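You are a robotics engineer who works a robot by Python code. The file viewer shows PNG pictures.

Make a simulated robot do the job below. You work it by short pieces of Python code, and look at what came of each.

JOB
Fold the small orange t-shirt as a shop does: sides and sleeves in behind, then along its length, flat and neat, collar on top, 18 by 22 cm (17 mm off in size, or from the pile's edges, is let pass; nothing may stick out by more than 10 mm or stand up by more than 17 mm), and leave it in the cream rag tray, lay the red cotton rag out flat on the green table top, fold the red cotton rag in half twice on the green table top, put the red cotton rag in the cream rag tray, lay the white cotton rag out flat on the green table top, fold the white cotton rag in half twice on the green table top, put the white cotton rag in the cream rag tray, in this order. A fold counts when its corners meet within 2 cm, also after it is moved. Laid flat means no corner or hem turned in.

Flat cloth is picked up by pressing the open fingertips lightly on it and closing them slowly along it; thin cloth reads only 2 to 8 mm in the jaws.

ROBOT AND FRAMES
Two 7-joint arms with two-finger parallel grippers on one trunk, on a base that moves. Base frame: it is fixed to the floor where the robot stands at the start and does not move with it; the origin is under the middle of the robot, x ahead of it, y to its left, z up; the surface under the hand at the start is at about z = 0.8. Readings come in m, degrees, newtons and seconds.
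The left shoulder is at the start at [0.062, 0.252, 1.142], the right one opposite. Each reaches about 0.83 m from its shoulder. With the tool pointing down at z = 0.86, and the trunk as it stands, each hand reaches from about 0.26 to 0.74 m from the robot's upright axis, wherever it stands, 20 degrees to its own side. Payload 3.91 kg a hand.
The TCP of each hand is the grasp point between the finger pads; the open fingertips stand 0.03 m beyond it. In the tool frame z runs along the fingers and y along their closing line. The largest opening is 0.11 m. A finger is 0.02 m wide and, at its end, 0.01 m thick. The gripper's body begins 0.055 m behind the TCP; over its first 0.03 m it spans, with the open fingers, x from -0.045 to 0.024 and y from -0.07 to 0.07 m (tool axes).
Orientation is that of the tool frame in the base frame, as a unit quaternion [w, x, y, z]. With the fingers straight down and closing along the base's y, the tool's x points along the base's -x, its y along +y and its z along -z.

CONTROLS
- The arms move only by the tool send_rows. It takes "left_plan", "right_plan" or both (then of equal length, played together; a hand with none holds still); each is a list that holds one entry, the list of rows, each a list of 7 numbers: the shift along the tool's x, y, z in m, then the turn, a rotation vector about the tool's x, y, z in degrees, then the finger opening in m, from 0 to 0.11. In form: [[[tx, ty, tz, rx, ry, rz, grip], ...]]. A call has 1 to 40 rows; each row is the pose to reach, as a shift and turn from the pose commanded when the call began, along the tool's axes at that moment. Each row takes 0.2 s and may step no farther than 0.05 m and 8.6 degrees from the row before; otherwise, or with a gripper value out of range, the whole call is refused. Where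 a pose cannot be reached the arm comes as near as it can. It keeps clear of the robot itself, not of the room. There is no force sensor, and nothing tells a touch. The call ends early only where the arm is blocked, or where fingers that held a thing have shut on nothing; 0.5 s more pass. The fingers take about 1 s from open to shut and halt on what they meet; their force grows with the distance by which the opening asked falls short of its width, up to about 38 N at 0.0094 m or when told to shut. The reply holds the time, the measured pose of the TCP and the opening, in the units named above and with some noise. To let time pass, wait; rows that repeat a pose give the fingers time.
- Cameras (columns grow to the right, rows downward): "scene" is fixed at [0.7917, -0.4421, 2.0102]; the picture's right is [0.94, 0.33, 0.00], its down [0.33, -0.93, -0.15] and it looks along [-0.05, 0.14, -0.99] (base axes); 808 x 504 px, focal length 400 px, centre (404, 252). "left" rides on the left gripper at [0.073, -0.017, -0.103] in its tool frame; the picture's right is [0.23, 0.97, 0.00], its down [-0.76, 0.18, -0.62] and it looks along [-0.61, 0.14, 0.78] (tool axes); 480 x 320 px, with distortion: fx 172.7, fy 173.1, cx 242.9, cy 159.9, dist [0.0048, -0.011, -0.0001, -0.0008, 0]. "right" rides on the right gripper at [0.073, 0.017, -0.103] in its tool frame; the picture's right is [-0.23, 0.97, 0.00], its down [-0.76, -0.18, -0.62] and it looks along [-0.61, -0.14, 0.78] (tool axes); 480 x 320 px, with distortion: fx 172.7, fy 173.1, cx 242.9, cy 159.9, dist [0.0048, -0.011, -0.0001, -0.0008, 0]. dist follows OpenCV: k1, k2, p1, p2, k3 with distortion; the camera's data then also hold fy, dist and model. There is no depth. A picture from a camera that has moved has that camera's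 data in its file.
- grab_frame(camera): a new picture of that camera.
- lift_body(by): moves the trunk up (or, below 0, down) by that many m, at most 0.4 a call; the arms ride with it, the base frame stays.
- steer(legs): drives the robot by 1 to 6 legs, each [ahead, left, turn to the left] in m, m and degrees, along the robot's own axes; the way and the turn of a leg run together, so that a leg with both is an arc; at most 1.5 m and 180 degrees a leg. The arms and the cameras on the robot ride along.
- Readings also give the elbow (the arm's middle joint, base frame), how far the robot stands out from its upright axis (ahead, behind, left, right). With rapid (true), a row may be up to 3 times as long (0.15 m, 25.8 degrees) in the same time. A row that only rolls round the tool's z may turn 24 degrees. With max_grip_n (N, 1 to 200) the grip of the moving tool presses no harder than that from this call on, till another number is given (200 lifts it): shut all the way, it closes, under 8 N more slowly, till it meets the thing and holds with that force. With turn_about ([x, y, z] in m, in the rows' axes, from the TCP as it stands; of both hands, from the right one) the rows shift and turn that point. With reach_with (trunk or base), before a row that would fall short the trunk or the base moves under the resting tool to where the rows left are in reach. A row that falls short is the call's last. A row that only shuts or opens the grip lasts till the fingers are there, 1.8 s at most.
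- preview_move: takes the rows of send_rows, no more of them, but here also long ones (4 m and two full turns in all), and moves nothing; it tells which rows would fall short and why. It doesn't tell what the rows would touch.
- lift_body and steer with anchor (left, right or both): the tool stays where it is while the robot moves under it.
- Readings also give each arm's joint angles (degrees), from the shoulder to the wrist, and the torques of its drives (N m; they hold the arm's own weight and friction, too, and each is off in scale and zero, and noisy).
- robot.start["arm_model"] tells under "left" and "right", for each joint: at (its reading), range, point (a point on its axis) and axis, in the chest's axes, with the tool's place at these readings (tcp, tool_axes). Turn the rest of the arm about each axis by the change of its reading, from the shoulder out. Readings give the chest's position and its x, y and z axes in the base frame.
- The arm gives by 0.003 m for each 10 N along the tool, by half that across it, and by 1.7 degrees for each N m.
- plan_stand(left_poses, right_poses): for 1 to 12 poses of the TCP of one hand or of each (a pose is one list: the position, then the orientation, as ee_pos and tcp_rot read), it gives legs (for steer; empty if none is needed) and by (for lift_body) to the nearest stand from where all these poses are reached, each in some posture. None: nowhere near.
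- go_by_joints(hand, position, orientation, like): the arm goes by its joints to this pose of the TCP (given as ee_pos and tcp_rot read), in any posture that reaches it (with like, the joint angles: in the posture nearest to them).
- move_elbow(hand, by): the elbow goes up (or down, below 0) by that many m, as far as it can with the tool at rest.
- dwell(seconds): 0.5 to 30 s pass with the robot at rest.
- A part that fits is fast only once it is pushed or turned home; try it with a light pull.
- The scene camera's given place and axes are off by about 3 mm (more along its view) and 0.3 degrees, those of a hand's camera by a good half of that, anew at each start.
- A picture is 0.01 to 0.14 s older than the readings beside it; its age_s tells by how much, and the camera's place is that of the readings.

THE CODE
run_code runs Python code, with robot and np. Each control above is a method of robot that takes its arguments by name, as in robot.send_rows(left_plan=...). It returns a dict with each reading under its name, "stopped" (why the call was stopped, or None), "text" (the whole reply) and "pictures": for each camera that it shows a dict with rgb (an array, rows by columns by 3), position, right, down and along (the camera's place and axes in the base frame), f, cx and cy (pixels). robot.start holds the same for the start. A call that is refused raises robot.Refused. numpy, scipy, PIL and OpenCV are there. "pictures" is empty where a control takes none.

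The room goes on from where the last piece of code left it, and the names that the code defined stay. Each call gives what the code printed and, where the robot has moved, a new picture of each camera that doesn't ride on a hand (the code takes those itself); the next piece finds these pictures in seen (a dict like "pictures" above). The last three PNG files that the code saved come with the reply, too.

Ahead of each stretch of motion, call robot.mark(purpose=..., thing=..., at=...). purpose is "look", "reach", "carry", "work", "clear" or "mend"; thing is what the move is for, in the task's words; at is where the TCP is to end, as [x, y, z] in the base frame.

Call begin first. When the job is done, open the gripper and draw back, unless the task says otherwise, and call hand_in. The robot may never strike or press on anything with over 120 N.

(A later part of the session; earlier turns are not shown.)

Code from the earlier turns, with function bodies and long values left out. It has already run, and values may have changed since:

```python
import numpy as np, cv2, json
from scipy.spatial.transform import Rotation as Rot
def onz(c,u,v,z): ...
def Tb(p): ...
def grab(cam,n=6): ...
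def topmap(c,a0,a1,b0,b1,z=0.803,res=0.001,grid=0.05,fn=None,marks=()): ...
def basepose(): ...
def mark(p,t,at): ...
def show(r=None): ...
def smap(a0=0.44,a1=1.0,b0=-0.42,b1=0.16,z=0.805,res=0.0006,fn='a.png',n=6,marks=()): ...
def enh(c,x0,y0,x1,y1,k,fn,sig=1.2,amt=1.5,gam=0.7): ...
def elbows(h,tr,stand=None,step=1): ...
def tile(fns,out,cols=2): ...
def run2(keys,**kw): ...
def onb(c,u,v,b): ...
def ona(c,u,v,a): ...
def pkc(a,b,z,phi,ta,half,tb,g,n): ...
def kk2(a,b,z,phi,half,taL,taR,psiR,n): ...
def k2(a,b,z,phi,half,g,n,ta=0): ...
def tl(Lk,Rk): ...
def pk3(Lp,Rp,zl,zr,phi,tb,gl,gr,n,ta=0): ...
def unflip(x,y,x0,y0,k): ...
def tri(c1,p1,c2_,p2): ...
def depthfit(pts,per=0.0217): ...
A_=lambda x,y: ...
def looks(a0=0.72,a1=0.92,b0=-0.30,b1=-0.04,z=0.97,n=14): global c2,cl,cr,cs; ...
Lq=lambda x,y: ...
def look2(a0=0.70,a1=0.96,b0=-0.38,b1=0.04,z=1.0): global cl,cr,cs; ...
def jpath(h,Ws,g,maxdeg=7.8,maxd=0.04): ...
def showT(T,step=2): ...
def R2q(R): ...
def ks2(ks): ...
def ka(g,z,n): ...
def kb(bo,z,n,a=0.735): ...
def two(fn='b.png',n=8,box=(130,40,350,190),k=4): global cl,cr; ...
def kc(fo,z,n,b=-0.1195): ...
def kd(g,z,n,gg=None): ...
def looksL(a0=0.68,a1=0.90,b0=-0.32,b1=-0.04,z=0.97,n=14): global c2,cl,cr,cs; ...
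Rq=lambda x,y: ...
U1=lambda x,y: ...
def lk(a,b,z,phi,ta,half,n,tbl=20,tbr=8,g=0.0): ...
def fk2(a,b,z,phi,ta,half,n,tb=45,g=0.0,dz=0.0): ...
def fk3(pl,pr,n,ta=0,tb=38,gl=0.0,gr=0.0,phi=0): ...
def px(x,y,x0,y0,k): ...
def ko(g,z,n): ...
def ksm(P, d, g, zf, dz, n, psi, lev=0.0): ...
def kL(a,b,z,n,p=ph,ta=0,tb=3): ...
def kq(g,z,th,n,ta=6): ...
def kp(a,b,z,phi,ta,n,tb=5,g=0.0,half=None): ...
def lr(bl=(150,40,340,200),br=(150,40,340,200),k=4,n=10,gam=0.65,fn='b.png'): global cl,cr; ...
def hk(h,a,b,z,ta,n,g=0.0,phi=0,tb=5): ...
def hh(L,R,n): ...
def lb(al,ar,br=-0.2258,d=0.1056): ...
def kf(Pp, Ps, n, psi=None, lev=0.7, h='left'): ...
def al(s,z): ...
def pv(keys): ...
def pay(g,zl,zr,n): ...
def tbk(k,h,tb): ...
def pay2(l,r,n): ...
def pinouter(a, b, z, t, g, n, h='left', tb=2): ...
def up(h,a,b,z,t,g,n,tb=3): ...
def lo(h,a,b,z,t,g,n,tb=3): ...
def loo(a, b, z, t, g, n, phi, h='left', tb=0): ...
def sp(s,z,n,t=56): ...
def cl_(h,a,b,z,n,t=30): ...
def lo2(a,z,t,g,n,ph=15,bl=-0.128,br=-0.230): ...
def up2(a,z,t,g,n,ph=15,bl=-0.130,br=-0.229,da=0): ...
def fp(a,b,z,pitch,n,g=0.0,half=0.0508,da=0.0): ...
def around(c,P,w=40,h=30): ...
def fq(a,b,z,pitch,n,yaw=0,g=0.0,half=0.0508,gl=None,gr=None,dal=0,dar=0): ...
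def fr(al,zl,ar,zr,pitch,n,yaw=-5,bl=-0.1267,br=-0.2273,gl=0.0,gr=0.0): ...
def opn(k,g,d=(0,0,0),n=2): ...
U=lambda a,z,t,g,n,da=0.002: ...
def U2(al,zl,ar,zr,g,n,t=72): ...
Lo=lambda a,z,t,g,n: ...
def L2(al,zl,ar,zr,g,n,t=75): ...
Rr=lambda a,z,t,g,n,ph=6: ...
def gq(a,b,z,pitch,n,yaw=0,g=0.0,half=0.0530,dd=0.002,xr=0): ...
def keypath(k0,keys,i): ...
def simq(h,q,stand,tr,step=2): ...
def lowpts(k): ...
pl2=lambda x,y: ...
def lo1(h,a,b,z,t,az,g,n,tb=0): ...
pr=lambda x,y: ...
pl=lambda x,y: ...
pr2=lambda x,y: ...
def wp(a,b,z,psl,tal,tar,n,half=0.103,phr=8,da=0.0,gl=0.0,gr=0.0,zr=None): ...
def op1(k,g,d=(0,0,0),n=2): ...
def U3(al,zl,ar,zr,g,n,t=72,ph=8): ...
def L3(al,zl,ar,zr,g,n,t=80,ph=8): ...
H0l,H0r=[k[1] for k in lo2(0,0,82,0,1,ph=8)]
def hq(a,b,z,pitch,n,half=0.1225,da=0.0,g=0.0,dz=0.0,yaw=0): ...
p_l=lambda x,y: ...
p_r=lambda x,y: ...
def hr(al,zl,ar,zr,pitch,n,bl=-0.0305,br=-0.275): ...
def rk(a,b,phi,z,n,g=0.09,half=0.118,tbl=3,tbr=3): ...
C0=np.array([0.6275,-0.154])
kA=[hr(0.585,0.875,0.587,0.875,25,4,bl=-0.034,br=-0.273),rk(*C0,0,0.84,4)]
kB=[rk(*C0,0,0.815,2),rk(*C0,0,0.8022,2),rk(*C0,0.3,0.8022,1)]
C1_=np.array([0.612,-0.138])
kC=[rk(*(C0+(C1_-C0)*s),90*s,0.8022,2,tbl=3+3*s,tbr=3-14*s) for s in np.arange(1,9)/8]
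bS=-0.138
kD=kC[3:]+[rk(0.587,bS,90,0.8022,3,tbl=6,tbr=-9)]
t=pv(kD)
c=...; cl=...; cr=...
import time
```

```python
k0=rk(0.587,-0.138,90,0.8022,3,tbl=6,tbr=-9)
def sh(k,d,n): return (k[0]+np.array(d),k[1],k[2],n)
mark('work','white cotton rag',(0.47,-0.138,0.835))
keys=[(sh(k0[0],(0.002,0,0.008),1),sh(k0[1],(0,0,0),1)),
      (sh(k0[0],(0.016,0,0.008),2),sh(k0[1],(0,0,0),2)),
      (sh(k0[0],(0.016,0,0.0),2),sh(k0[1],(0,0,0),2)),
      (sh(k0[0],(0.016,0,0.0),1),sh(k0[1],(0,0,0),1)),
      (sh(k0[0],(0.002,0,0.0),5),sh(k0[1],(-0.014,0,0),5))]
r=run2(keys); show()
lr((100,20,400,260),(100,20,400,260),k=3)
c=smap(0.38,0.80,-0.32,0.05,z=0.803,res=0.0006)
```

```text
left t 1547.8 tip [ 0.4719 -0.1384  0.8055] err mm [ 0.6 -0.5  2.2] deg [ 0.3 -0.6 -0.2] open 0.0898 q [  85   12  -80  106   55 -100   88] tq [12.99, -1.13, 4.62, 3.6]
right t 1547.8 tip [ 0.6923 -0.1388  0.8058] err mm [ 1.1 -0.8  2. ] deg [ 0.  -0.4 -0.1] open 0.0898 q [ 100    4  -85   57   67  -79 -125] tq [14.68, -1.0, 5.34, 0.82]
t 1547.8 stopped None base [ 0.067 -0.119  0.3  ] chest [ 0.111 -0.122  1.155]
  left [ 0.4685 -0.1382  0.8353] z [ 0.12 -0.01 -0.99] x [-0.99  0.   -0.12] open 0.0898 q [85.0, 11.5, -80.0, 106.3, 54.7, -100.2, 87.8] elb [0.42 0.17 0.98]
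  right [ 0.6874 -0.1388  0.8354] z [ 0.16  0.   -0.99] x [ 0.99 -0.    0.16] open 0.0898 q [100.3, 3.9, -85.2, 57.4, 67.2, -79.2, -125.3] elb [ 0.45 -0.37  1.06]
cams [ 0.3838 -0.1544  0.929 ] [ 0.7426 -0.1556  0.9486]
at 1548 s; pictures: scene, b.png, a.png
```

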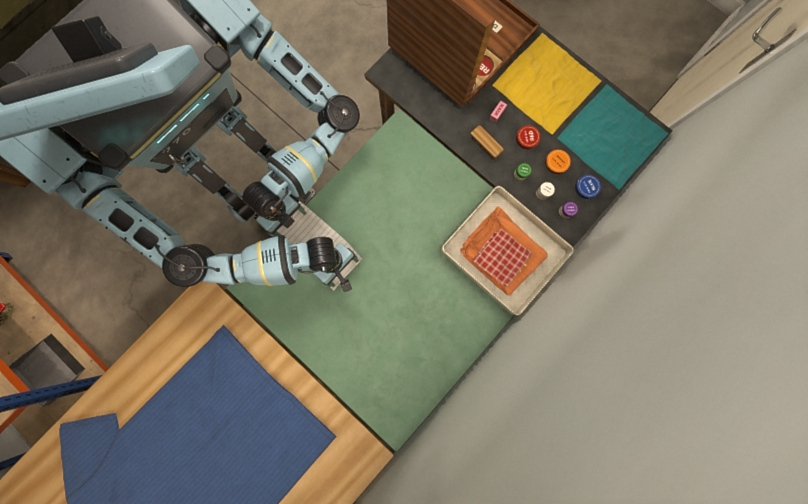

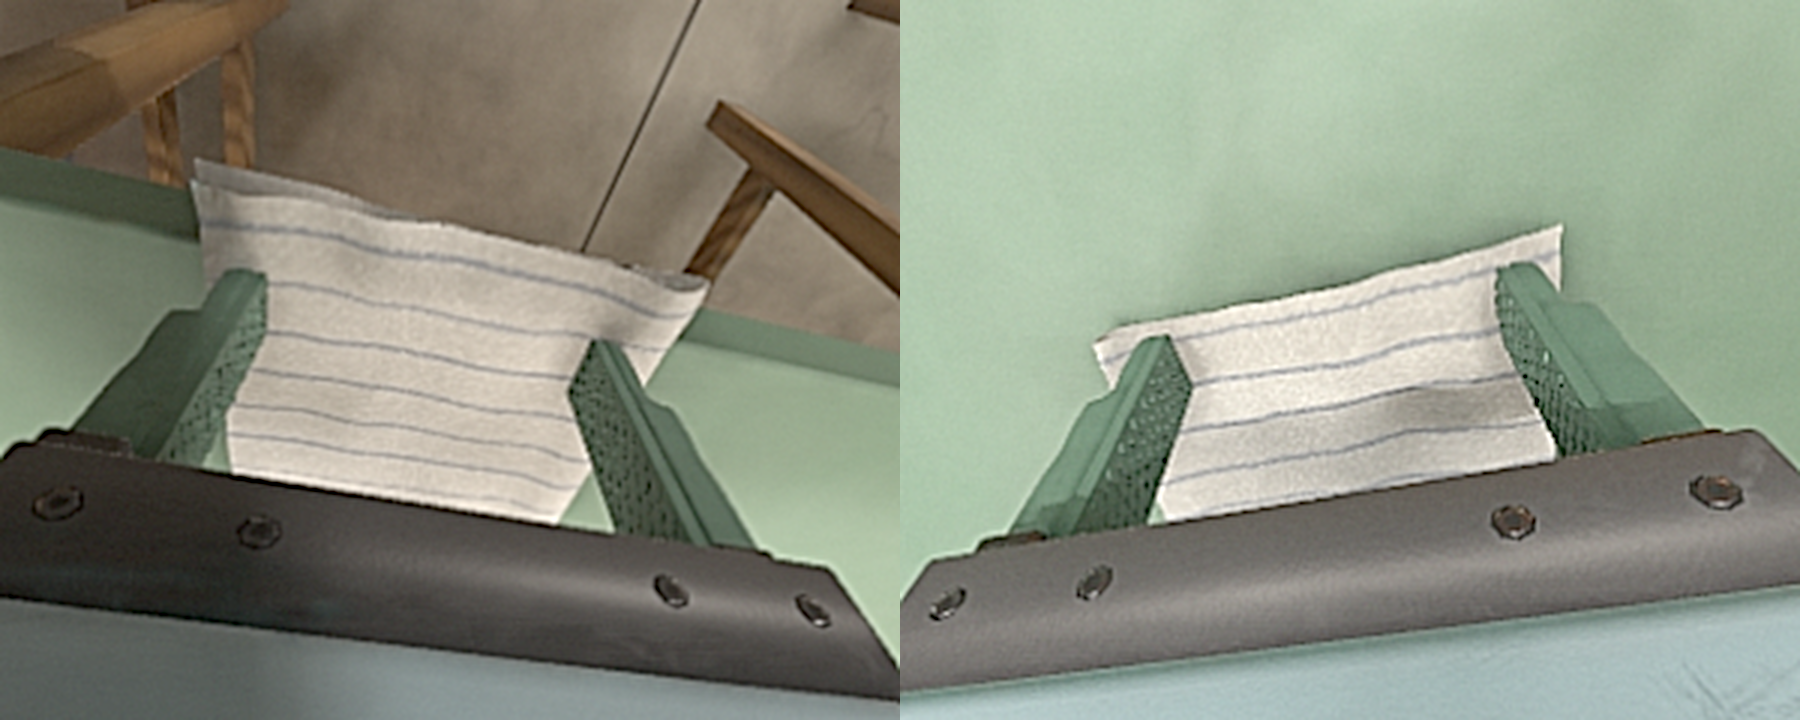

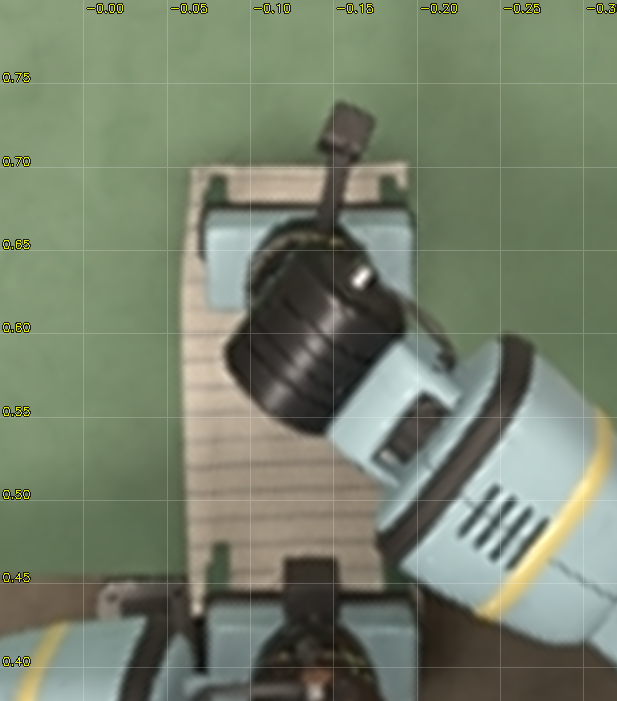

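```python
def px(x,y,box=(100,20),k=3): return (x/k+box[0],y/k+box[1])
for nm,p in (('hem top',(192,180)),('hem low',(196,158)),('crease',(710,283)),('mid',(440,226))):
    print(nm,[Tb(onz(cl,*px(*p),z)).round(4) for z in (0.80,0.795)])
for nm,p in (('crease',(1095-900,342)),('hem',(1562-900,226))):
    print('far',nm,Tb(onz(cr,*px(*p),0.804)).round(4))
BL,BR=-0.084,-0.193
kc=(sh(k0[0],(0.002,0,0.0),5),sh(k0[1],(-0.014,0,0),5))
keys=[(sh(kc[0],(0,0,0.03),2),sh(kc[1],(0,0,0.035),2)),
      (hk('left',0.445,-0.085,0.855,18,8,g=0.07,phi=40,tb=0),hk('right',0.60,-0.20,0.865,15,8,g=0.07,phi=45,tb=0)),
      (hk('left',0.425,-0.07,0.85,42,7,g=0.06,phi=0,tb=0),hk('right',0.50,-0.215,0.865,42,7,g=0.06,phi=15,tb=0)),
      (hk('left',0.415,-0.075,0.825,62,4,g=0.06,phi=-8,tb=0),hk('right',0.425,-0.205,0.84,66,4,g=0.06,phi=8,tb=0)),
      lo2(0.412,0.765,74,0.06,3,ph=8,bl=BL+0.005,br=BR-0.005),
      lo2(0.447,0.762,76,0.06,3,ph=8,bl=BL,br=BR)]
for i,h in enumerate(('left','right')):
    print(h)
    for o in elbows(h,keypath(kc,keys,i),step=2): print(o)
print(pv(keys))
```

```text
hem top [array([ 0.4446, -0.2046,  0.8   ]), array([ 0.4469, -0.2065,  0.795 ])]
hem low [array([ 0.4391, -0.2031,  0.8   ]), array([ 0.4412, -0.205 ,  0.795 ])]
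crease [array([ 0.4397, -0.0675,  0.8   ]), array([ 0.4418, -0.0641,  0.795 ])]
mid [array([ 0.4415, -0.1429,  0.8   ]), array([ 0.4438, -0.1425,  0.795 ])]
far crease [ 0.7049 -0.0695  0.804 ]
far hem [ 0.7081 -0.205   0.804 ]
left
([0.42, 0.17, 0.98], 0, [86, 11, -78, 107, 57, -102, 88])
([0.43, 0.17, 0.99], 0, [89, 11, -78, 108, 59, -105, 84])
([0.43, 0.17, 1.01], 0, [92, 11, -81, 111, 61, -107, 75])
([0.44, 0.17, 1.02], 0, [94, 11, -84, 113, 62, -108, 66])
([0.44, 0.18, 1.03], 0, [97, 12, -87, 116, 63, -109, 57])
([0.45, 0.18, 1.05], 0, [100, 12, -91, 121, 59, -110, 50])
([0.45, 0.18, 1.06], 0, [102, 12, -98, 128, 52, -109, 46])
([0.45, 0.18, 1.07], 0, [105, 12, -105, 133, 43, -108, 42])
([0.45, 0.18, 1.08], 0, [107, 12, -114, 139, 33, -107, 38])
([0.45, 0.15, 1.07], 0, [106, 7, -124, 139, 19, -112, 42])
([0.45, 0.06, 1.11], 0, [115, -10, -142, 136, 19, -114, 64])
([0.45, 0.05, 1.09], 10, [111, -12, -146, 130, 15, -114, 64])
([0.39, 0.19, 0.94], 0, [82, 14, -128, 124, -31, -114, 21])
([0.39, 0.19, 0.95], 0, [83, 14, -127, 121, -30, -111, 22])
([0.39, 0.19, 0.95], 0, [83, 14, -127, 121, -30, -111, 22])
right
([0.46, -0.37, 1.06], 0, [102, 5, -84, 60, 68, -82, -125])
([0.46, -0.39, 1.07], 0, [103, 9, -82, 67, 69, -84, -117])
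([0.45, -0.43, 1.06], 0, [101, 16, -80, 78, 69, -85, -102])
([0.44, -0.47, 1.05], 0, [99, 22, -77, 88, 68, -85, -88])
([0.42, -0.5, 1.04], 0, [96, 27, -75, 97, 68, -85, -74])
([0.41, -0.53, 1.03], 0, [93, 33, -73, 108, 62, -84, -60])
([0.38, -0.55, 1.01], 0, [88, 37, -73, 121, 50, -83, -44])
([0.37, -0.56, 0.99], 0, [82, 39, -73, 131, 35, -87, -30])
([0.35, -0.56, 0.97], 0, [76, 39, -76, 139, 19, -93, -18])
([0.32, -0.55, 0.93], 3, [68, 37, -88, 143, -10, -97, -12])
([0.29, -0.53, 0.9], 0, [61, 34, -100, 141, -38, -101, -7])
([0.28, -0.53, 0.89], 0, [59, 34, -104, 133, -48, -97, -1])
([0.28, -0.53, 0.89], 0, [58, 33, -105, 127, -51, -95, 3])
([0.29, -0.52, 0.89], 0, [60, 32, -104, 125, -50, -92, 5])
([0.29, -0.52, 0.89], 0, [60, 32, -104, 125, -50, -92, 5])
left hand would fall short: row 22, 23, 24, 25, 26, 27, 28 (row 22: joint 3, 6 at its end (1 is at the shoulder); short by 0.005 m and 2.0 degrees; another posture of the arm reaches the last pose; with reach_with the robot looks for a place from which the rows are in reach)
at 1548 s; pictures: scene
```

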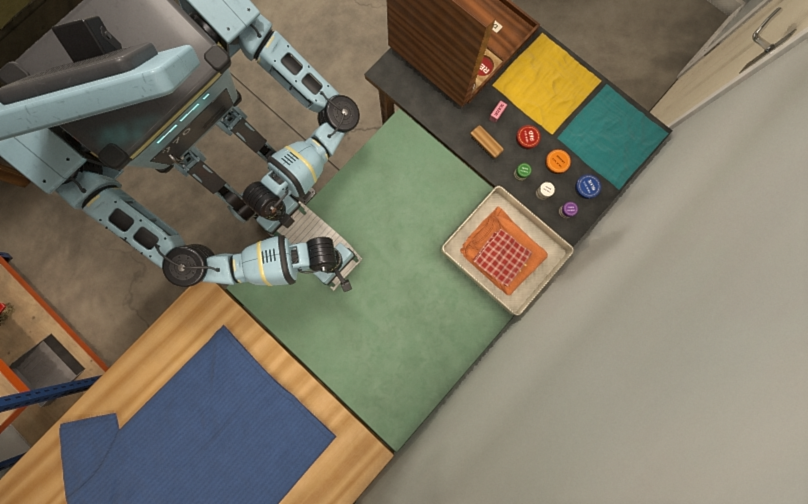

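```python
print([ (j['range']) for j in robot.start['arm_model']['left']['joints']] if 'joints' in robot.start['arm_model']['left'] else robot.start['arm_model']['left'].keys())
st=tuple(basepose())
tr=keypath(kc,keys,0)
# backwards from the usual scoop posture
q,out=simq('left',np.array([60,32,-104,125,-50,-92,5.]),st,tr[::-1],step=2)
for o in out: print(o)
# alternatives
for nm,ks in dict(
 A=[(sh(kc[0],(0,0,0.025),2),),(hk('left',0.44,-0.075,0.84,10,8,g=0.07,phi=35,tb=0),),(hk('left',0.41,-0.06,0.825,25,6,g=0.06,phi=-8,tb=0),),(hk('left',0.405,-0.07,0.80,52,4,g=0.06,phi=-12,tb=0),),(lo2(0.412,0.765,74,0.06,3,ph=8,bl=BL+0.005,br=BR-0.005)[0],),(lo2(0.447,0.762,76,0.06,3,ph=8,bl=BL,br=BR)[0],)]).items():
    kk=[(k[0],k[0]) for k in ks]
    for o in elbows('left',keypath(kc,kk,0),step=2): print(nm,o)
```

```text
dict_keys(['at', 'range', 'point', 'axis', 'slides', 'tcp', 'tool_axes'])
([0.3, 0.25, 0.88], 0, [60, 25, -103, 121, -48, -94, 2])
([0.29, 0.25, 0.87], 0, [58, 25, -104, 124, -49, -97, 0])
([0.29, 0.25, 0.87], 0, [58, 25, -103, 129, -45, -100, -4])
([0.29, 0.25, 0.88], 0, [59, 25, -97, 136, -33, -104, -10])
([0.3, 0.23, 0.87], 0, [59, 21, -87, 139, -19, -112, -13])
([0.21, 0.16, 0.82], 0, [38, 8, -61, 139, -24, -114, -42])
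([0.15, 0.06, 0.82], 0, [27, -9, -50, 133, -38, -114, -53])
([0.13, -0.01, 0.84], 1, [23, -22, -42, 128, -47, -114, -56])
([0.14, -0.01, 0.84], 16, [24, -22, -40, 125, -45, -114, -45])
([0.15, -0.01, 0.84], 24, [26, -22, -38, 122, -41, -114, -31])
([0.16, -0.01, 0.84], 26, [28, -22, -37, 119, -35, -114, -15])
([0.18, -0.01, 0.84], 27, [31, -22, -35, 116, -29, -114, 0])
([0.19, -0.01, 0.85], 25, [33, -22, -34, 113, -23, -114, 16])
([0.2, -0.01, 0.85], 19, [34, -22, -33, 110, -20, -114, 24])
A ([0.42, 0.17, 0.98], 0, [86, 11, -79, 107, 57, -102, 88])
A ([0.42, 0.17, 0.99], 0, [88, 11, -79, 109, 59, -103, 83])
A ([0.43, 0.18, 1.0], 0, [90, 13, -81, 112, 61, -103, 72])
A ([0.43, 0.19, 1.01], 0, [92, 15, -83, 115, 63, -104, 60])
A ([0.43, 0.21, 1.02], 0, [95, 17, -85, 118, 64, -104, 49])
A ([0.43, 0.21, 1.03], 0, [96, 19, -89, 123, 62, -102, 39])
A ([0.43, 0.22, 1.04], 0, [98, 20, -94, 129, 55, -100, 31])
A ([0.43, 0.23, 1.05], 0, [100, 22, -100, 135, 47, -97, 22])
A ([0.43, 0.23, 1.04], 0, [100, 22, -109, 139, 32, -98, 21])
A ([0.43, 0.21, 1.02], 0, [97, 18, -120, 140, 11, -104, 26])
A ([0.43, 0.18, 1.0], 0, [94, 12, -130, 135, -7, -112, 30])
A ([0.38, 0.2, 0.93], 0, [79, 16, -126, 125, -34, -114, 18])
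A ([0.38, 0.2, 0.94], 0, [80, 16, -125, 122, -33, -111, 19])
A ([0.38, 0.2, 0.94], 0, [81, 16, -124, 121, -33, -109, 20])
at 1548 s; pictures: none, as the robot has not moved
```

```python
keys=[(sh(kc[0],(0,0,0.025),2),sh(kc[1],(0,0,0.035),2)),
      (hk('left',0.44,-0.07,0.84,10,8,g=0.07,phi=35,tb=0),hk('right',0.61,-0.20,0.86,12,8,g=0.07,phi=45,tb=0)),
      (hk('left',0.41,-0.05,0.825,25,6,g=0.06,phi=-10,tb=0),hk('right',0.54,-0.215,0.865,45,6,g=0.06,phi=20,tb=0)),
      (hk('left',0.405,-0.055,0.80,52,4,g=0.06,phi=-15,tb=0),hk('right',0.47,-0.215,0.855,72,4,g=0.06,phi=12,tb=0))]
keys2=[(hk('left',0.405,-0.065,0.795,68,3,g=0.06,phi=-12,tb=0),hk('right',0.42,-0.205,0.835,76,3,g=0.06,phi=10,tb=0)),
      lo2(0.412,0.765,76,0.06,3,ph=8,bl=BL+0.005,br=BR-0.005),
      lo2(0.447,0.762,76,0.06,3,ph=8,bl=BL,br=BR)]
for i,h in enumerate(('left','right')):
    print(h)
    for o in elbows(h,keypath(kc,keys+keys2,i),step=3): print(o)
print(pv(keys+keys2))
print(lowpts(keys[2]),lowpts(keys[3]))
```

```text
left
([0.42, 0.17, 0.98], 0, [86, 11, -79, 107, 57, -102, 88])
([0.43, 0.18, 1.0], 0, [89, 13, -80, 110, 60, -103, 77])
([0.43, 0.2, 1.01], 0, [92, 16, -83, 115, 63, -104, 60])
([0.43, 0.22, 1.03], 0, [96, 19, -86, 120, 65, -103, 43])
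([0.43, 0.23, 1.04], 0, [98, 22, -94, 130, 55, -100, 29])
([0.43, 0.25, 1.05], 0, [101, 26, -104, 139, 42, -94, 15])
([0.42, 0.24, 1.02], 0, [96, 23, -121, 142, 7, -101, 21])
([0.41, 0.2, 0.98], 0, [91, 16, -133, 136, -17, -112, 26])
([0.38, 0.2, 0.93], 0, [80, 16, -128, 127, -34, -114, 19])
([0.38, 0.2, 0.94], 0, [81, 15, -126, 122, -33, -111, 20])
([0.39, 0.2, 0.94], 0, [82, 16, -125, 121, -32, -110, 20])
right
([0.46, -0.37, 1.06], 0, [102, 5, -84, 60, 68, -82, -125])
([0.45, -0.41, 1.07], 0, [102, 12, -81, 71, 69, -85, -110])
([0.44, -0.46, 1.05], 0, [99, 20, -78, 84, 69, -86, -90])
([0.42, -0.5, 1.04], 0, [96, 28, -74, 96, 69, -86, -70])
([0.38, -0.55, 1.01], 0, [87, 37, -72, 118, 48, -81, -47])
([0.34, -0.57, 0.97], 0, [74, 41, -72, 134, 20, -82, -27])
([0.28, -0.57, 0.92], 0, [59, 42, -83, 140, -25, -83, -15])
([0.24, -0.56, 0.89], 0, [50, 39, -92, 138, -51, -86, -9])
([0.23, -0.54, 0.87], 0, [46, 36, -95, 131, -58, -88, -4])
([0.24, -0.53, 0.87], 0, [48, 34, -93, 126, -56, -85, -2])
([0.24, -0.53, 0.87], 0, [49, 34, -92, 125, -54, -84, -2])
every row is in reach
[[[0.305, -0.077, 0.874], [0.317, -0.009, 0.874]], [[0.422, -0.21, 0.876], [0.445, -0.275, 0.876]]] [[[0.287, -0.07, 0.799], [0.305, -0.003, 0.799]], [[0.36, -0.192, 0.815], [0.375, -0.26, 0.815]]]
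at 1548 s; pictures: scene
```

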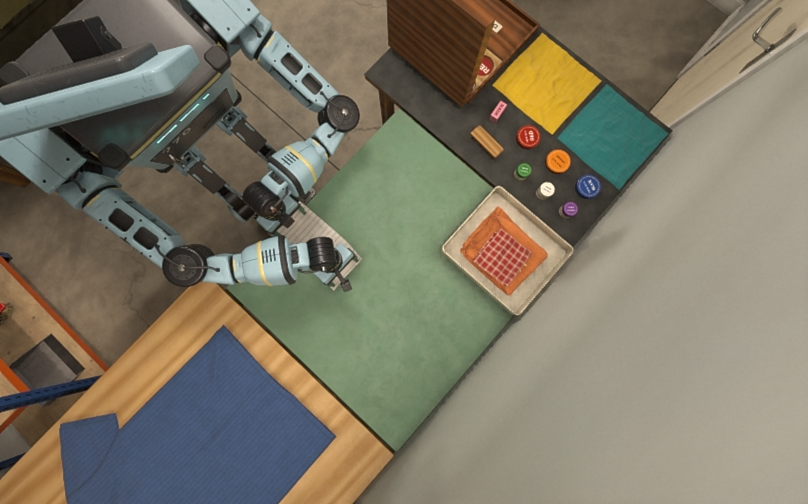

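```python
BL,BR=-0.081,-0.193
keys[3]=(keys[3][0],hk('right',0.47,-0.215,0.862,72,4,g=0.06,phi=12,tb=0))
keys2[0]=(keys2[0][0],hk('right',0.42,-0.205,0.842,76,3,g=0.06,phi=10,tb=0))
keys2[1]=lo2(0.412,0.765,76,0.06,3,ph=8,bl=BL+0.005,br=BR-0.005)
mark('reach','white cotton rag',(0.42,-0.14,0.80))
ok=run2(keys+keys2[:2]); show()
lr((100,20,400,260),(100,20,400,260),k=3)
c=smap(0.38,0.80,-0.32,0.05,z=0.803,res=0.0006)
```

```text
left t 1553.4 tip [ 0.4193 -0.0775  0.7932] err mm [ 0.1 -0.4 -0.9] deg [ 0.3 -0.1 -0.3] open 0.0598 q [  73   19 -123  124  -42 -110   14] tq [9.03, 0.09, 3.7, 5.83]
right t 1553.4 tip [ 0.4195 -0.1969  0.7933] err mm [ 0.3  0.2 -1.2] deg [-0.1 -0.8 -0.1] open 0.0598 q [  50   33 -100  126  -59  -90    0] tq [4.13, 0.98, 2.67, 4.83]
t 1553.4 stopped None base [ 0.067 -0.119  0.3  ] chest [ 0.111 -0.122  1.155]
  left [ 0.3906 -0.0733  0.8008] z [ 0.96 -0.14 -0.25] x [0.14 0.99 0.01] open 0.0598 q [72.9, 19.4, -122.9, 123.8, -41.5, -110.5, 13.8] elb [0.35 0.22 0.91]
  right [ 0.3906 -0.2008  0.8002] z [ 0.96  0.13 -0.23] x [ 0.14 -0.99  0.  ] open 0.0598 q [49.5, 33.1, -99.6, 125.8, -58.6, -90.4, 0.3] elb [ 0.24 -0.53  0.87]
cams [0.2972 0.0131 0.8106] [ 0.2979 -0.2868  0.8073]
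at 1553 s; pictures: scene, b.png, a.png
```

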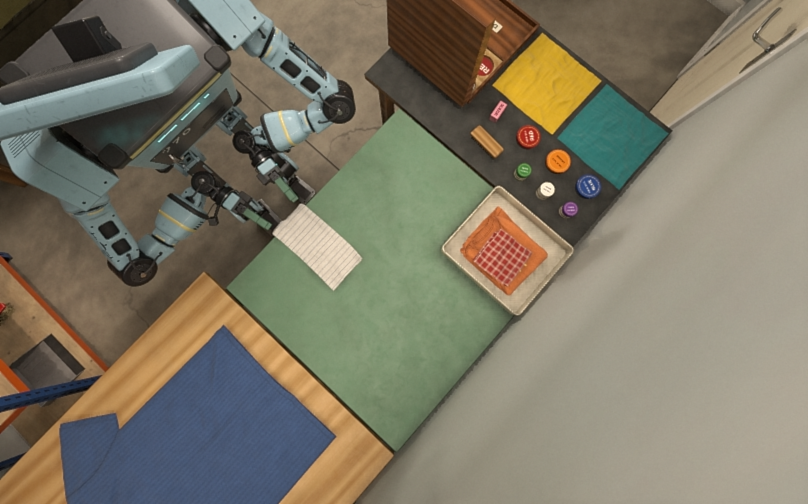

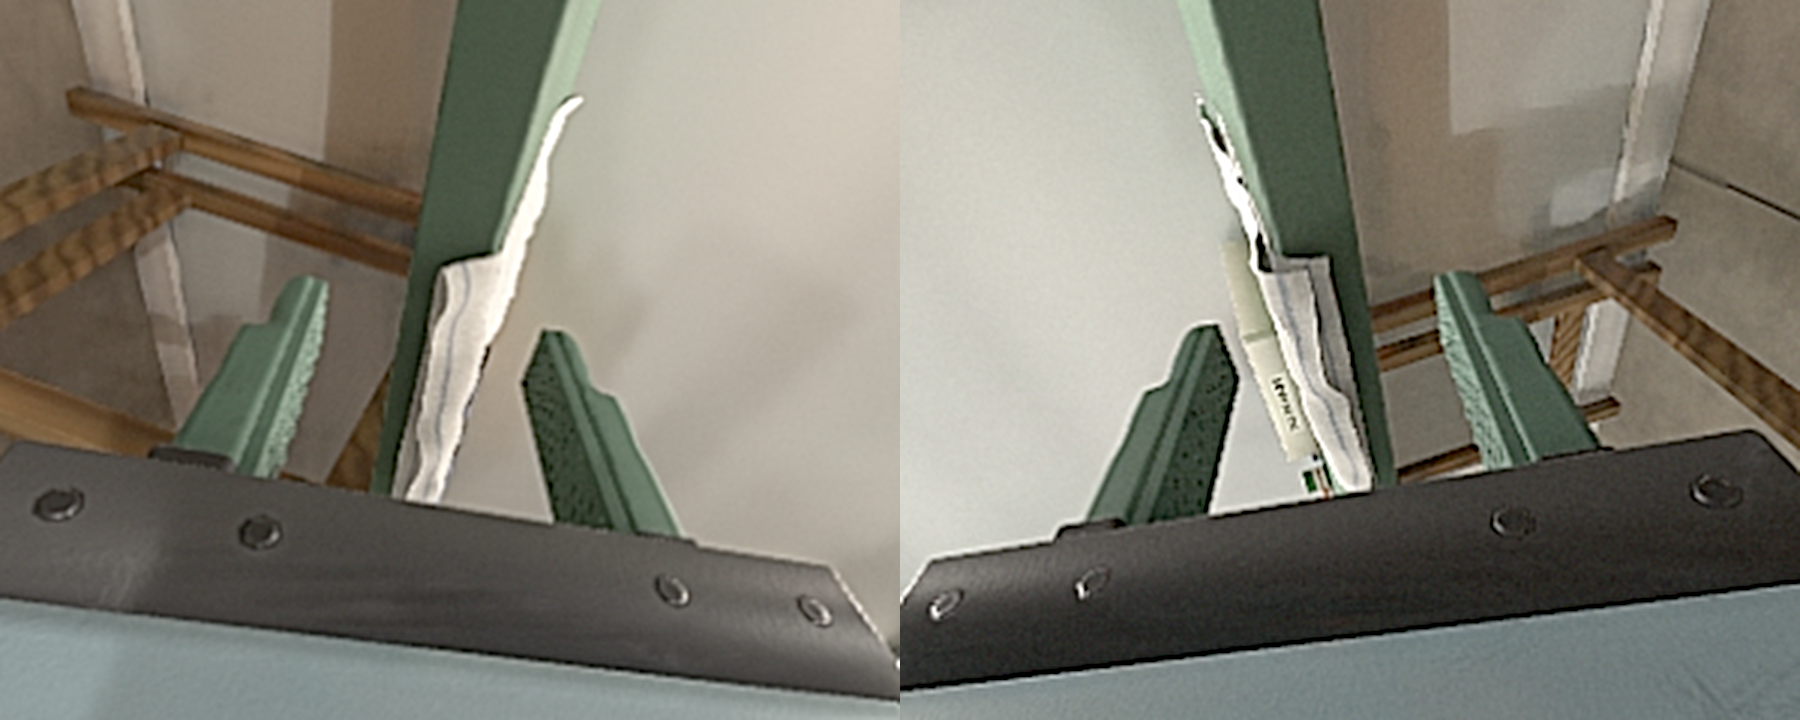

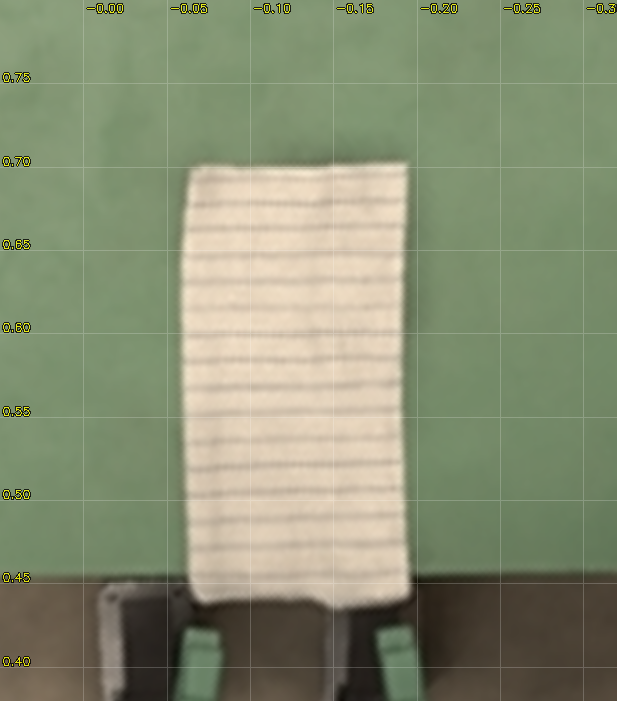

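```python
print(Tb(onb(cl,*px(440,268),-0.068)).round(4) if False else onb(cl,*px(440,268),-0.068))
print(onb(cr,*px(1328-900,258),-0.204),onb(cr,*px(1308-900,258),-0.204))
print('table edge L',onb(cl,*px(500,250),-0.068),' R',onb(cr,*px(1278-900,250),-0.204))
L=lambda a,z,t,g,n,da=0.001:(lo2(a,z,t,g,n,ph=8,bl=BL,br=BR)[0],lo2(a+da,z,t,g,n,ph=8,bl=BL,br=BR)[1])
keys=[L(0.447,0.764,77,0.06,3),L(0.4505,0.779,80,0.05,3),L(0.452,0.790,82,0.042,3),L(0.452,0.801,82,0.034,3)]
print(pv(keys))
```

```text
[ 0.4387 -0.068   0.7889]
[ 0.4491 -0.204   0.7839] [ 0.453  -0.204   0.7897]
table edge L [ 0.4618 -0.068   0.8038]  R [ 0.4644 -0.204   0.7977]
every row is in reach
at 1553 s; pictures: scene
```

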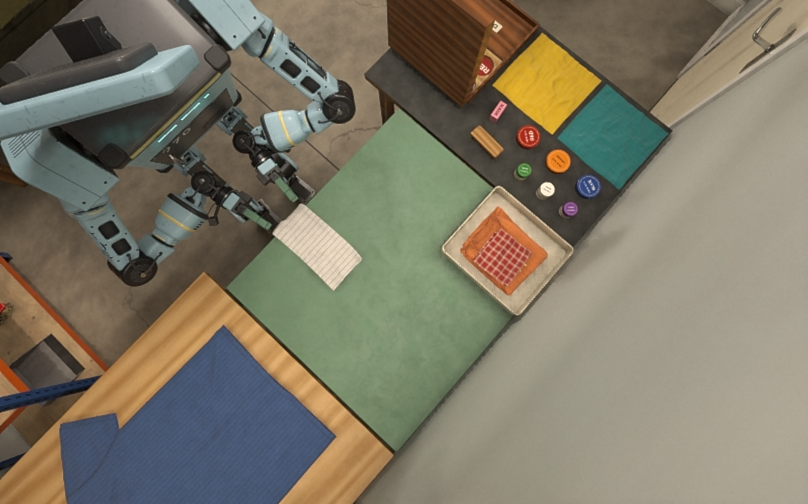

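```python
mark('reach','white cotton rag',(0.425,-0.14,0.82))
keys=[L(0.447,0.766,77,0.06,3,0.002),L(0.4520,0.778,80,0.05,3,0.002),L(0.4525,0.790,82,0.042,3,0.002),L(0.4525,0.801,82,0.034,3,0.002)]
ok=run2(keys)
lr((170,60,330,190),(170,60,330,190),k=5)
```

```text
left t 1556.2 tip [ 0.4548 -0.082   0.8166] err mm [-0.  -0.6 -1.3] deg [ 0.3 -0.1 -0. ] open 0.0336 q [  65   25 -110  122  -51 -100    5] tq [8.95, -0.16, 3.86, 6.54]
right t 1556.2 tip [ 0.4578 -0.1928  0.8172] err mm [ 1.  -0.1 -0.7] deg [-0.2 -0.2 -0.1] open 0.0338 q [ 53  33 -97 124 -59 -88   1] tq [5.49, 0.97, 3.61, 4.66]
cams [0.3312 0.0085 0.8199] [ 0.3356 -0.2828  0.8184]
at 1556 s; pictures: scene, b.png
```

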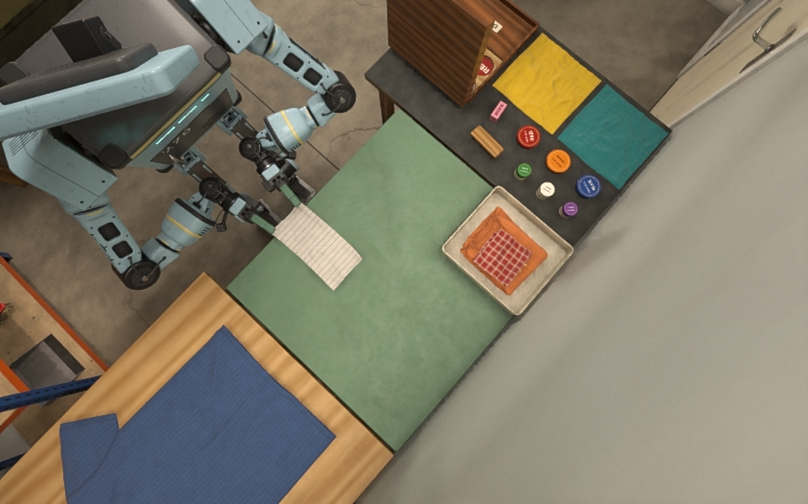

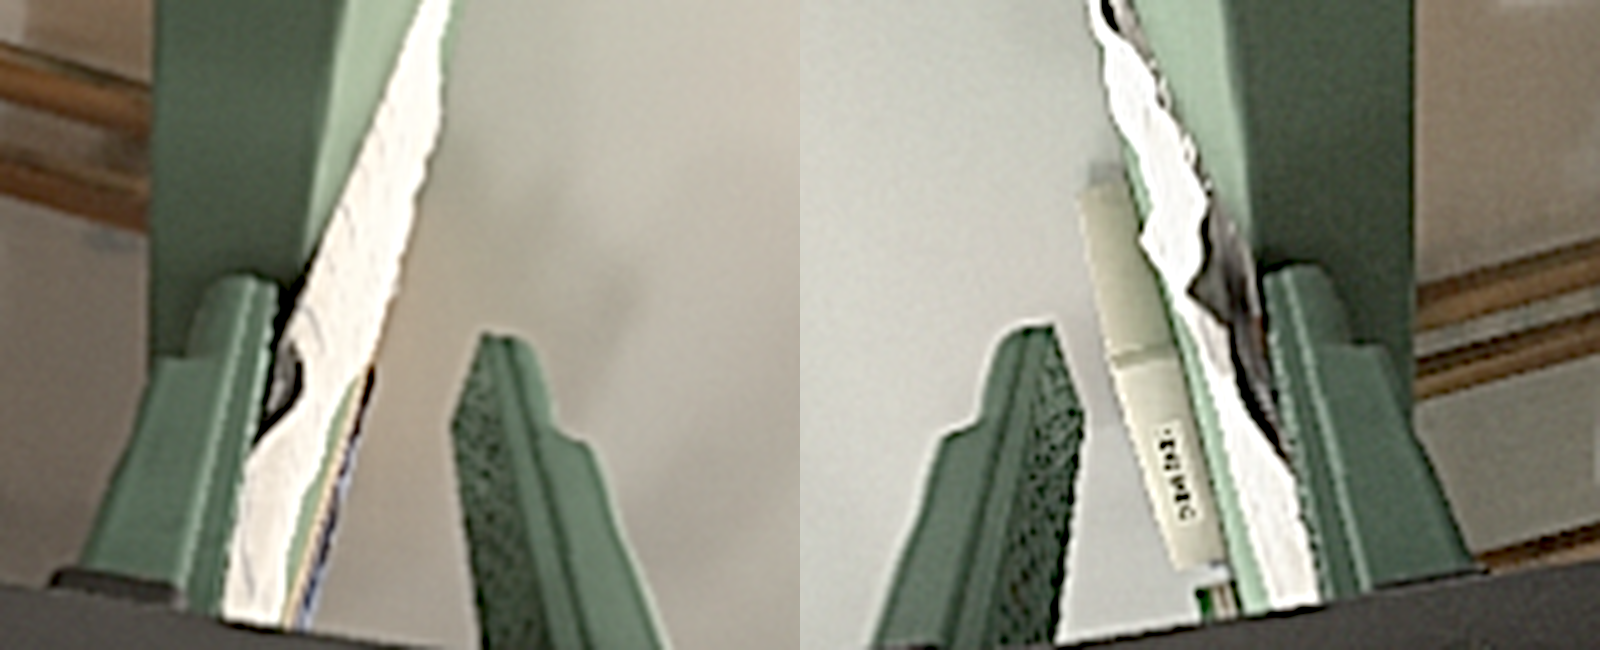

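```python
P5=lambda x,y:(x/5+170,y/5+60)
print('R top corner',onb(cr,*P5(1190-800,292),-0.204),'R low',onb(cr,*P5(1262-800,345),-0.204),'tip',onb(cr,*P5(1268-800,272),-0.2028))
print('L corner',onb(cl,*P5(285,335),-0.069),'tip',onb(cl,*P5(275,283),-0.072))
enh(cr,230,85,290,165,10,'r.png',gam=0.9); enh(cl,200,90,260,170,10,'l.png',gam=1.2); tile(['l.png','r.png'],'b.png')
c=smap(0.40,0.52,-0.24,-0.03,z=0.803,res=0.0003)
```

```text
R top corner [ 0.4583 -0.204   0.8099] R low [ 0.4395 -0.204   0.8024] tip [ 0.4598 -0.2028  0.7965]
L corner [ 0.4363 -0.069   0.8045] tip [ 0.4533 -0.072   0.799 ]
at 1556 s; pictures: b.png, a.png
```

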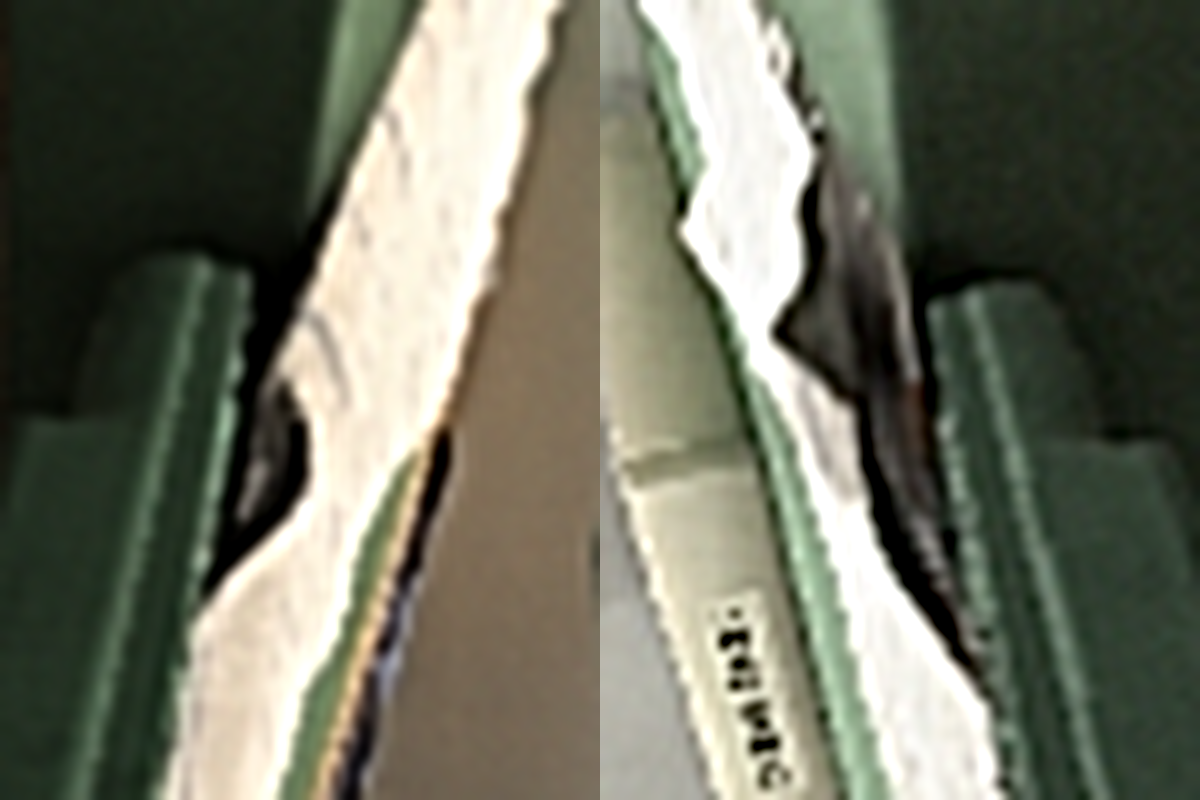

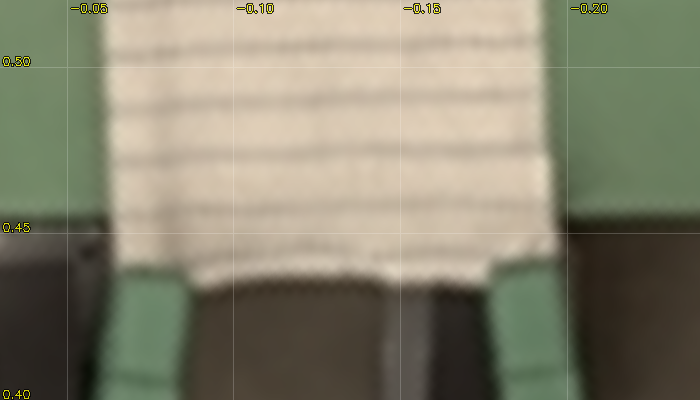

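```python
mark('reach','white cotton rag',(0.425,-0.14,0.806))
keys=[L(0.4535,0.802,82,0.018,3,0.002),L(0.4535,0.802,82.3,0.006,3,0.002),L(0.4535,0.802,82,0.0,3,0.002),L(0.4535,0.802,82.2,0.0,2,0.002)]
ok=run2(keys)
lr((170,60,330,190),(170,60,330,190),k=5,gam=0.9)
c=smap(0.40,0.73,-0.24,-0.03,z=0.803,res=0.0004)
```

```text
left t 1558.7 tip [ 0.4542 -0.0814  0.803 ] err mm [ 0.7 -0.5  0.7] deg [ 0.1 -0.6  0. ] open 0.0022 q [  64   24 -110  119  -53  -98    7] tq [7.32, 0.21, 2.67, 5.23]
right t 1558.7 tip [ 0.4565 -0.193   0.8018] err mm [ 1.   0.1 -0.3] deg [-0.3 -0.3 -0.2] open 0.0022 q [ 52  32 -97 121 -61 -87   3] tq [4.91, 0.92, 3.19, 4.38]
cams [0.3306 0.0088 0.8049] [ 0.3339 -0.2828  0.8023]
at 1559 s; pictures: scene, b.png, a.png
```

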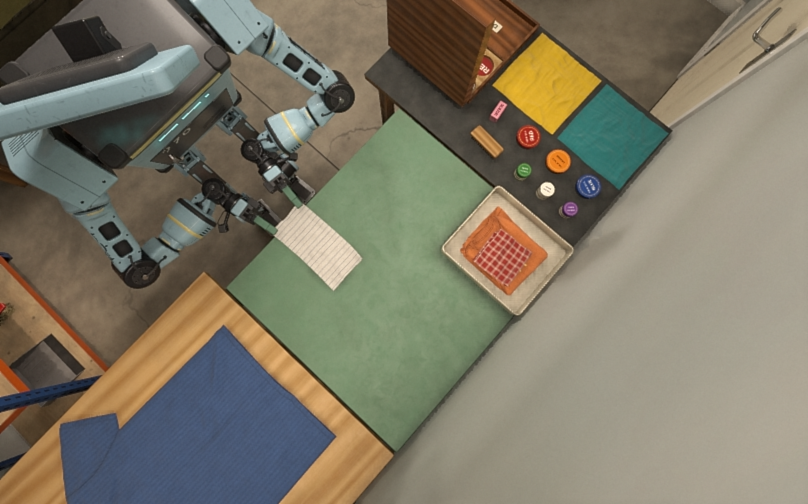

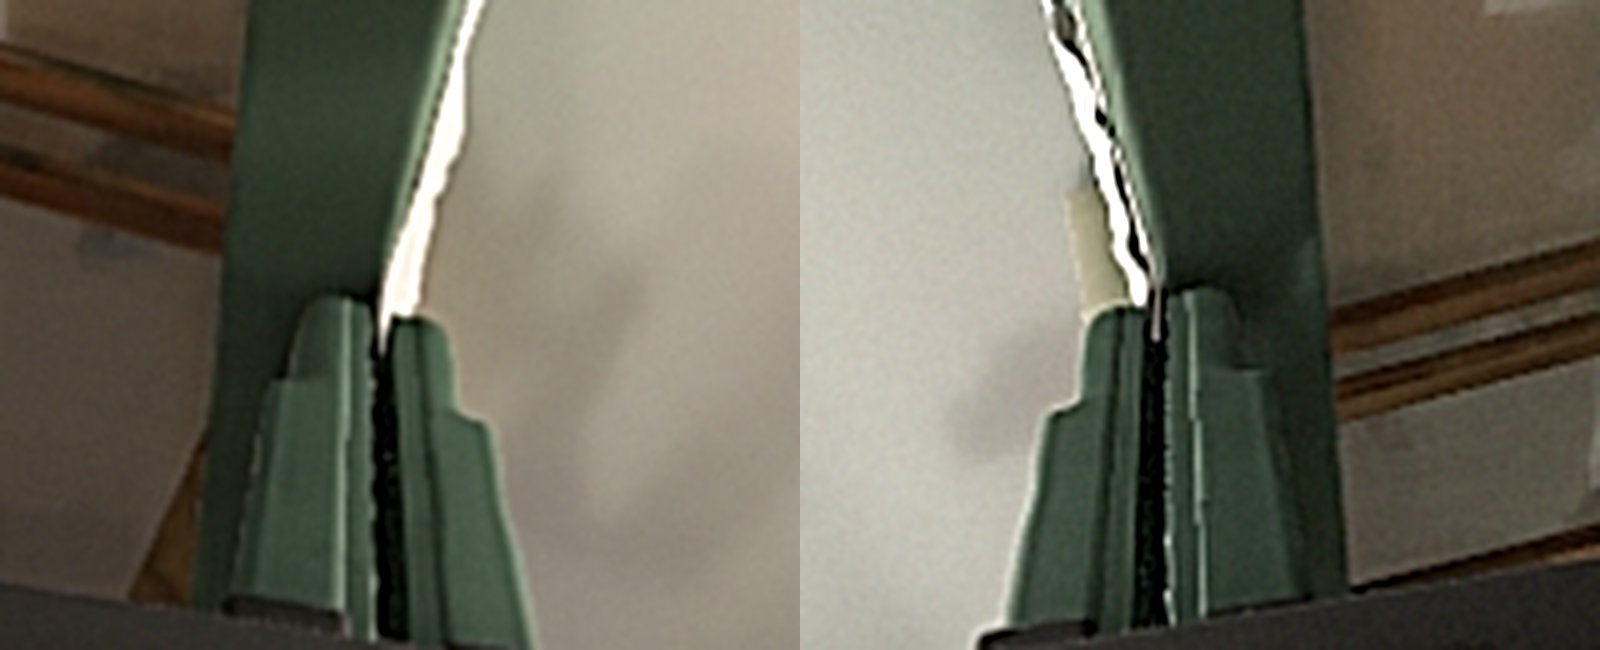

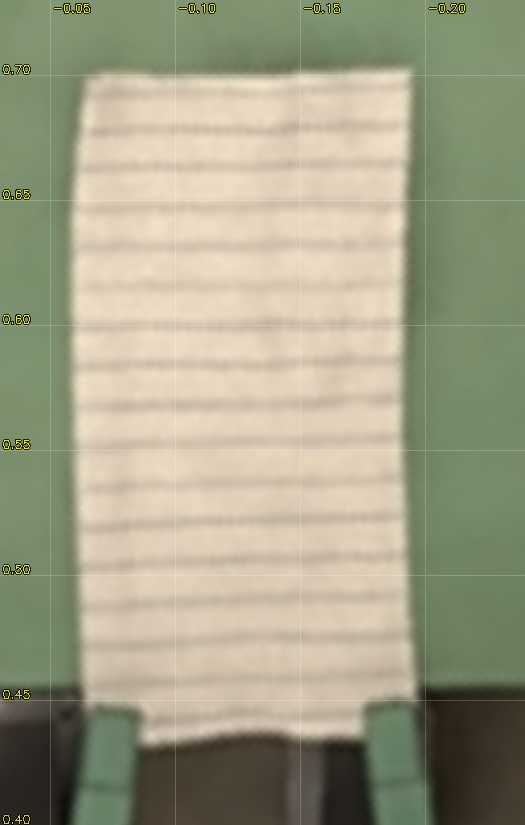

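```python
k1=keys[-2]
print(np.degrees(Rot.from_matrix(k1[0][1]@H0l.T).as_rotvec()).round(2),np.degrees(Rot.from_matrix(k1[1][1]@H0r.T).as_rotvec()).round(2))
BC=-0.137
Q=lambda a,z,p,n,half=0.0565,da=-0.001,b=None,dz=0,yaw=0:hq(a,BC if b is None else b,z,p,n,half=half,da=da,dz=dz,yaw=yaw)
lift=[Q(0.459,0.822,79,3),Q(0.50,0.855,62,4),Q(0.565,0.92,44,5),Q(0.585,1.0,32,5),Q(0.555,1.055,25,4),Q(0.515,1.075,22,4)]
land=[Q(0.503,1.066,22,2),Q(0.520,1.054,22,2),Q(0.562,1.043,24,3),Q(0.602,1.026,26,3),Q(0.637,0.997,28,3),Q(0.657,0.962,30,3),Q(0.661,0.934,32,3)]
desc=[Q(0.65,0.918,35,2),Q(0.61,0.888,40,3),Q(0.565,0.843,47,4),Q(0.54,0.816,51,3),Q(0.476,0.8135,53,5)]
for i,h in enumerate(('left','right')):
    print(h)
    for o in elbows(h,keypath(k1,lift+land+desc,i),step=4): print(o)
print(pv(lift)); print(pv(lift+land+desc))
```

```text
[0. 0. 0.] [0. 0. 0.]
left
([0.32, 0.24, 0.89], 0, [65, 24, -109, 121, -50, -99, 5])
([0.34, 0.25, 0.91], 0, [69, 26, -100, 130, -32, -98, -1])
([0.37, 0.25, 0.95], 0, [77, 25, -82, 132, 1, -98, -8])
([0.41, 0.24, 0.99], 0, [85, 22, -66, 124, 29, -101, -16])
([0.43, 0.21, 1.03], 0, [92, 17, -56, 116, 46, -109, -20])
([0.45, 0.21, 1.08], 0, [103, 17, -55, 114, 63, -114, -13])
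([0.45, 0.21, 1.12], 0, [109, 18, -57, 118, 75, -114, -4])
([0.45, 0.22, 1.1], 0, [107, 19, -59, 118, 72, -112, -5])
([0.45, 0.22, 1.1], 0, [106, 20, -62, 111, 65, -106, -14])
([0.44, 0.22, 1.09], 0, [104, 20, -65, 104, 59, -98, -20])
([0.44, 0.23, 1.07], 0, [101, 20, -69, 100, 52, -90, -23])
([0.43, 0.23, 1.04], 0, [97, 22, -72, 102, 45, -86, -21])
([0.41, 0.25, 1.01], 0, [90, 25, -77, 114, 31, -87, -12])
([0.39, 0.26, 0.97], 0, [83, 27, -85, 122, 13, -88, -5])
([0.37, 0.26, 0.95], 0, [78, 27, -91, 125, 0, -90, 0])
([0.36, 0.25, 0.93], 0, [74, 26, -96, 131, -8, -98, 2])
([0.36, 0.25, 0.93], 0, [74, 26, -96, 131, -8, -98, 2])
right
([0.26, -0.53, 0.88], 0, [53, 34, -96, 125, -58, -87, 1])
([0.29, -0.53, 0.89], 0, [58, 34, -90, 133, -38, -89, -7])
([0.34, -0.52, 0.93], 0, [68, 32, -74, 136, -2, -95, -15])
([0.38, -0.5, 0.96], 0, [78, 27, -59, 129, 27, -101, -22])
([0.42, -0.47, 1.01], 0, [87, 21, -50, 120, 44, -111, -25])
([0.44, -0.48, 1.08], 0, [101, 23, -52, 118, 65, -114, -15])
([0.44, -0.48, 1.11], 0, [108, 24, -54, 122, 76, -114, -6])
([0.44, -0.49, 1.1], 0, [105, 25, -56, 123, 73, -112, -7])
([0.44, -0.49, 1.09], 0, [104, 26, -59, 115, 66, -106, -16])
([0.44, -0.49, 1.08], 0, [102, 26, -62, 108, 59, -98, -23])
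([0.43, -0.49, 1.06], 0, [98, 27, -66, 104, 52, -90, -26])
([0.42, -0.5, 1.04], 0, [94, 28, -69, 106, 45, -86, -24])
([0.4, -0.52, 1.0], 0, [87, 32, -73, 118, 31, -86, -15])
([0.37, -0.53, 0.97], 0, [79, 34, -81, 126, 12, -85, -8])
([0.35, -0.53, 0.94], 0, [73, 34, -87, 129, -2, -87, -4])
([0.33, -0.53, 0.93], 0, [69, 34, -91, 135, -11, -94, -2])
([0.33, -0.53, 0.93], 0, [69, 34, -91, 135, -11, -94, -2])
every row is in reach
every row is in reach
at 1559 s; pictures: scene
```

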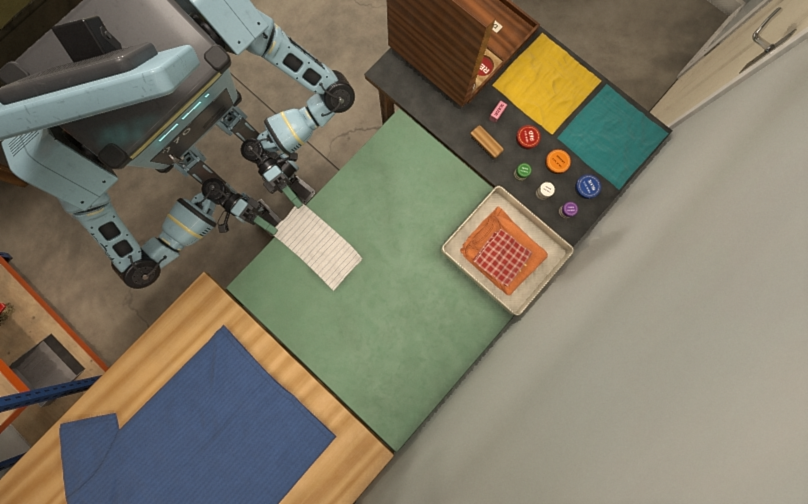

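```python
lift=[Q(0.459,0.822,79,3),Q(0.50,0.855,62,4),Q(0.565,0.92,45,5),Q(0.585,1.0,34,5),Q(0.555,1.055,28,4),Q(0.52,1.077,26,4)]
mark('work','white cotton rag',(0.51,-0.137,1.10))
ok=run2(lift)
time.sleep(2.6)
cl=grab('left',6);cr=grab('right',6)
enh(cl,0,0,480,320,2,'l.png',gam=0.9); enh(cr,0,0,480,320,2,'r.png',gam=0.9); tile(['l.png','r.png'],'b.png')
cs=grab('scene',6); enh(cs,200,120,400,320,4,'a.png',gam=0.9)
```

```text
left t 1564.1 tip [ 0.5178 -0.082   1.0763] err mm [-1.3 -1.5 -0.8] deg [ 0.2 -0.2 -0.2] open 0.0022 q [ 121   25  -71  121   78 -100    0] tq [16.11, 1.02, 7.54, -1.03]
right t 1564.1 tip [ 0.5198 -0.193   1.0767] err mm [-1.4  0.6 -0.3] deg [-0.2 -0.4 -0.1] open 0.0022 q [ 116   29  -66  124   77 -103   -3] tq [12.38, 0.52, 7.01, -1.77]
at 1565 s; pictures: scene, b.png, a.png
```

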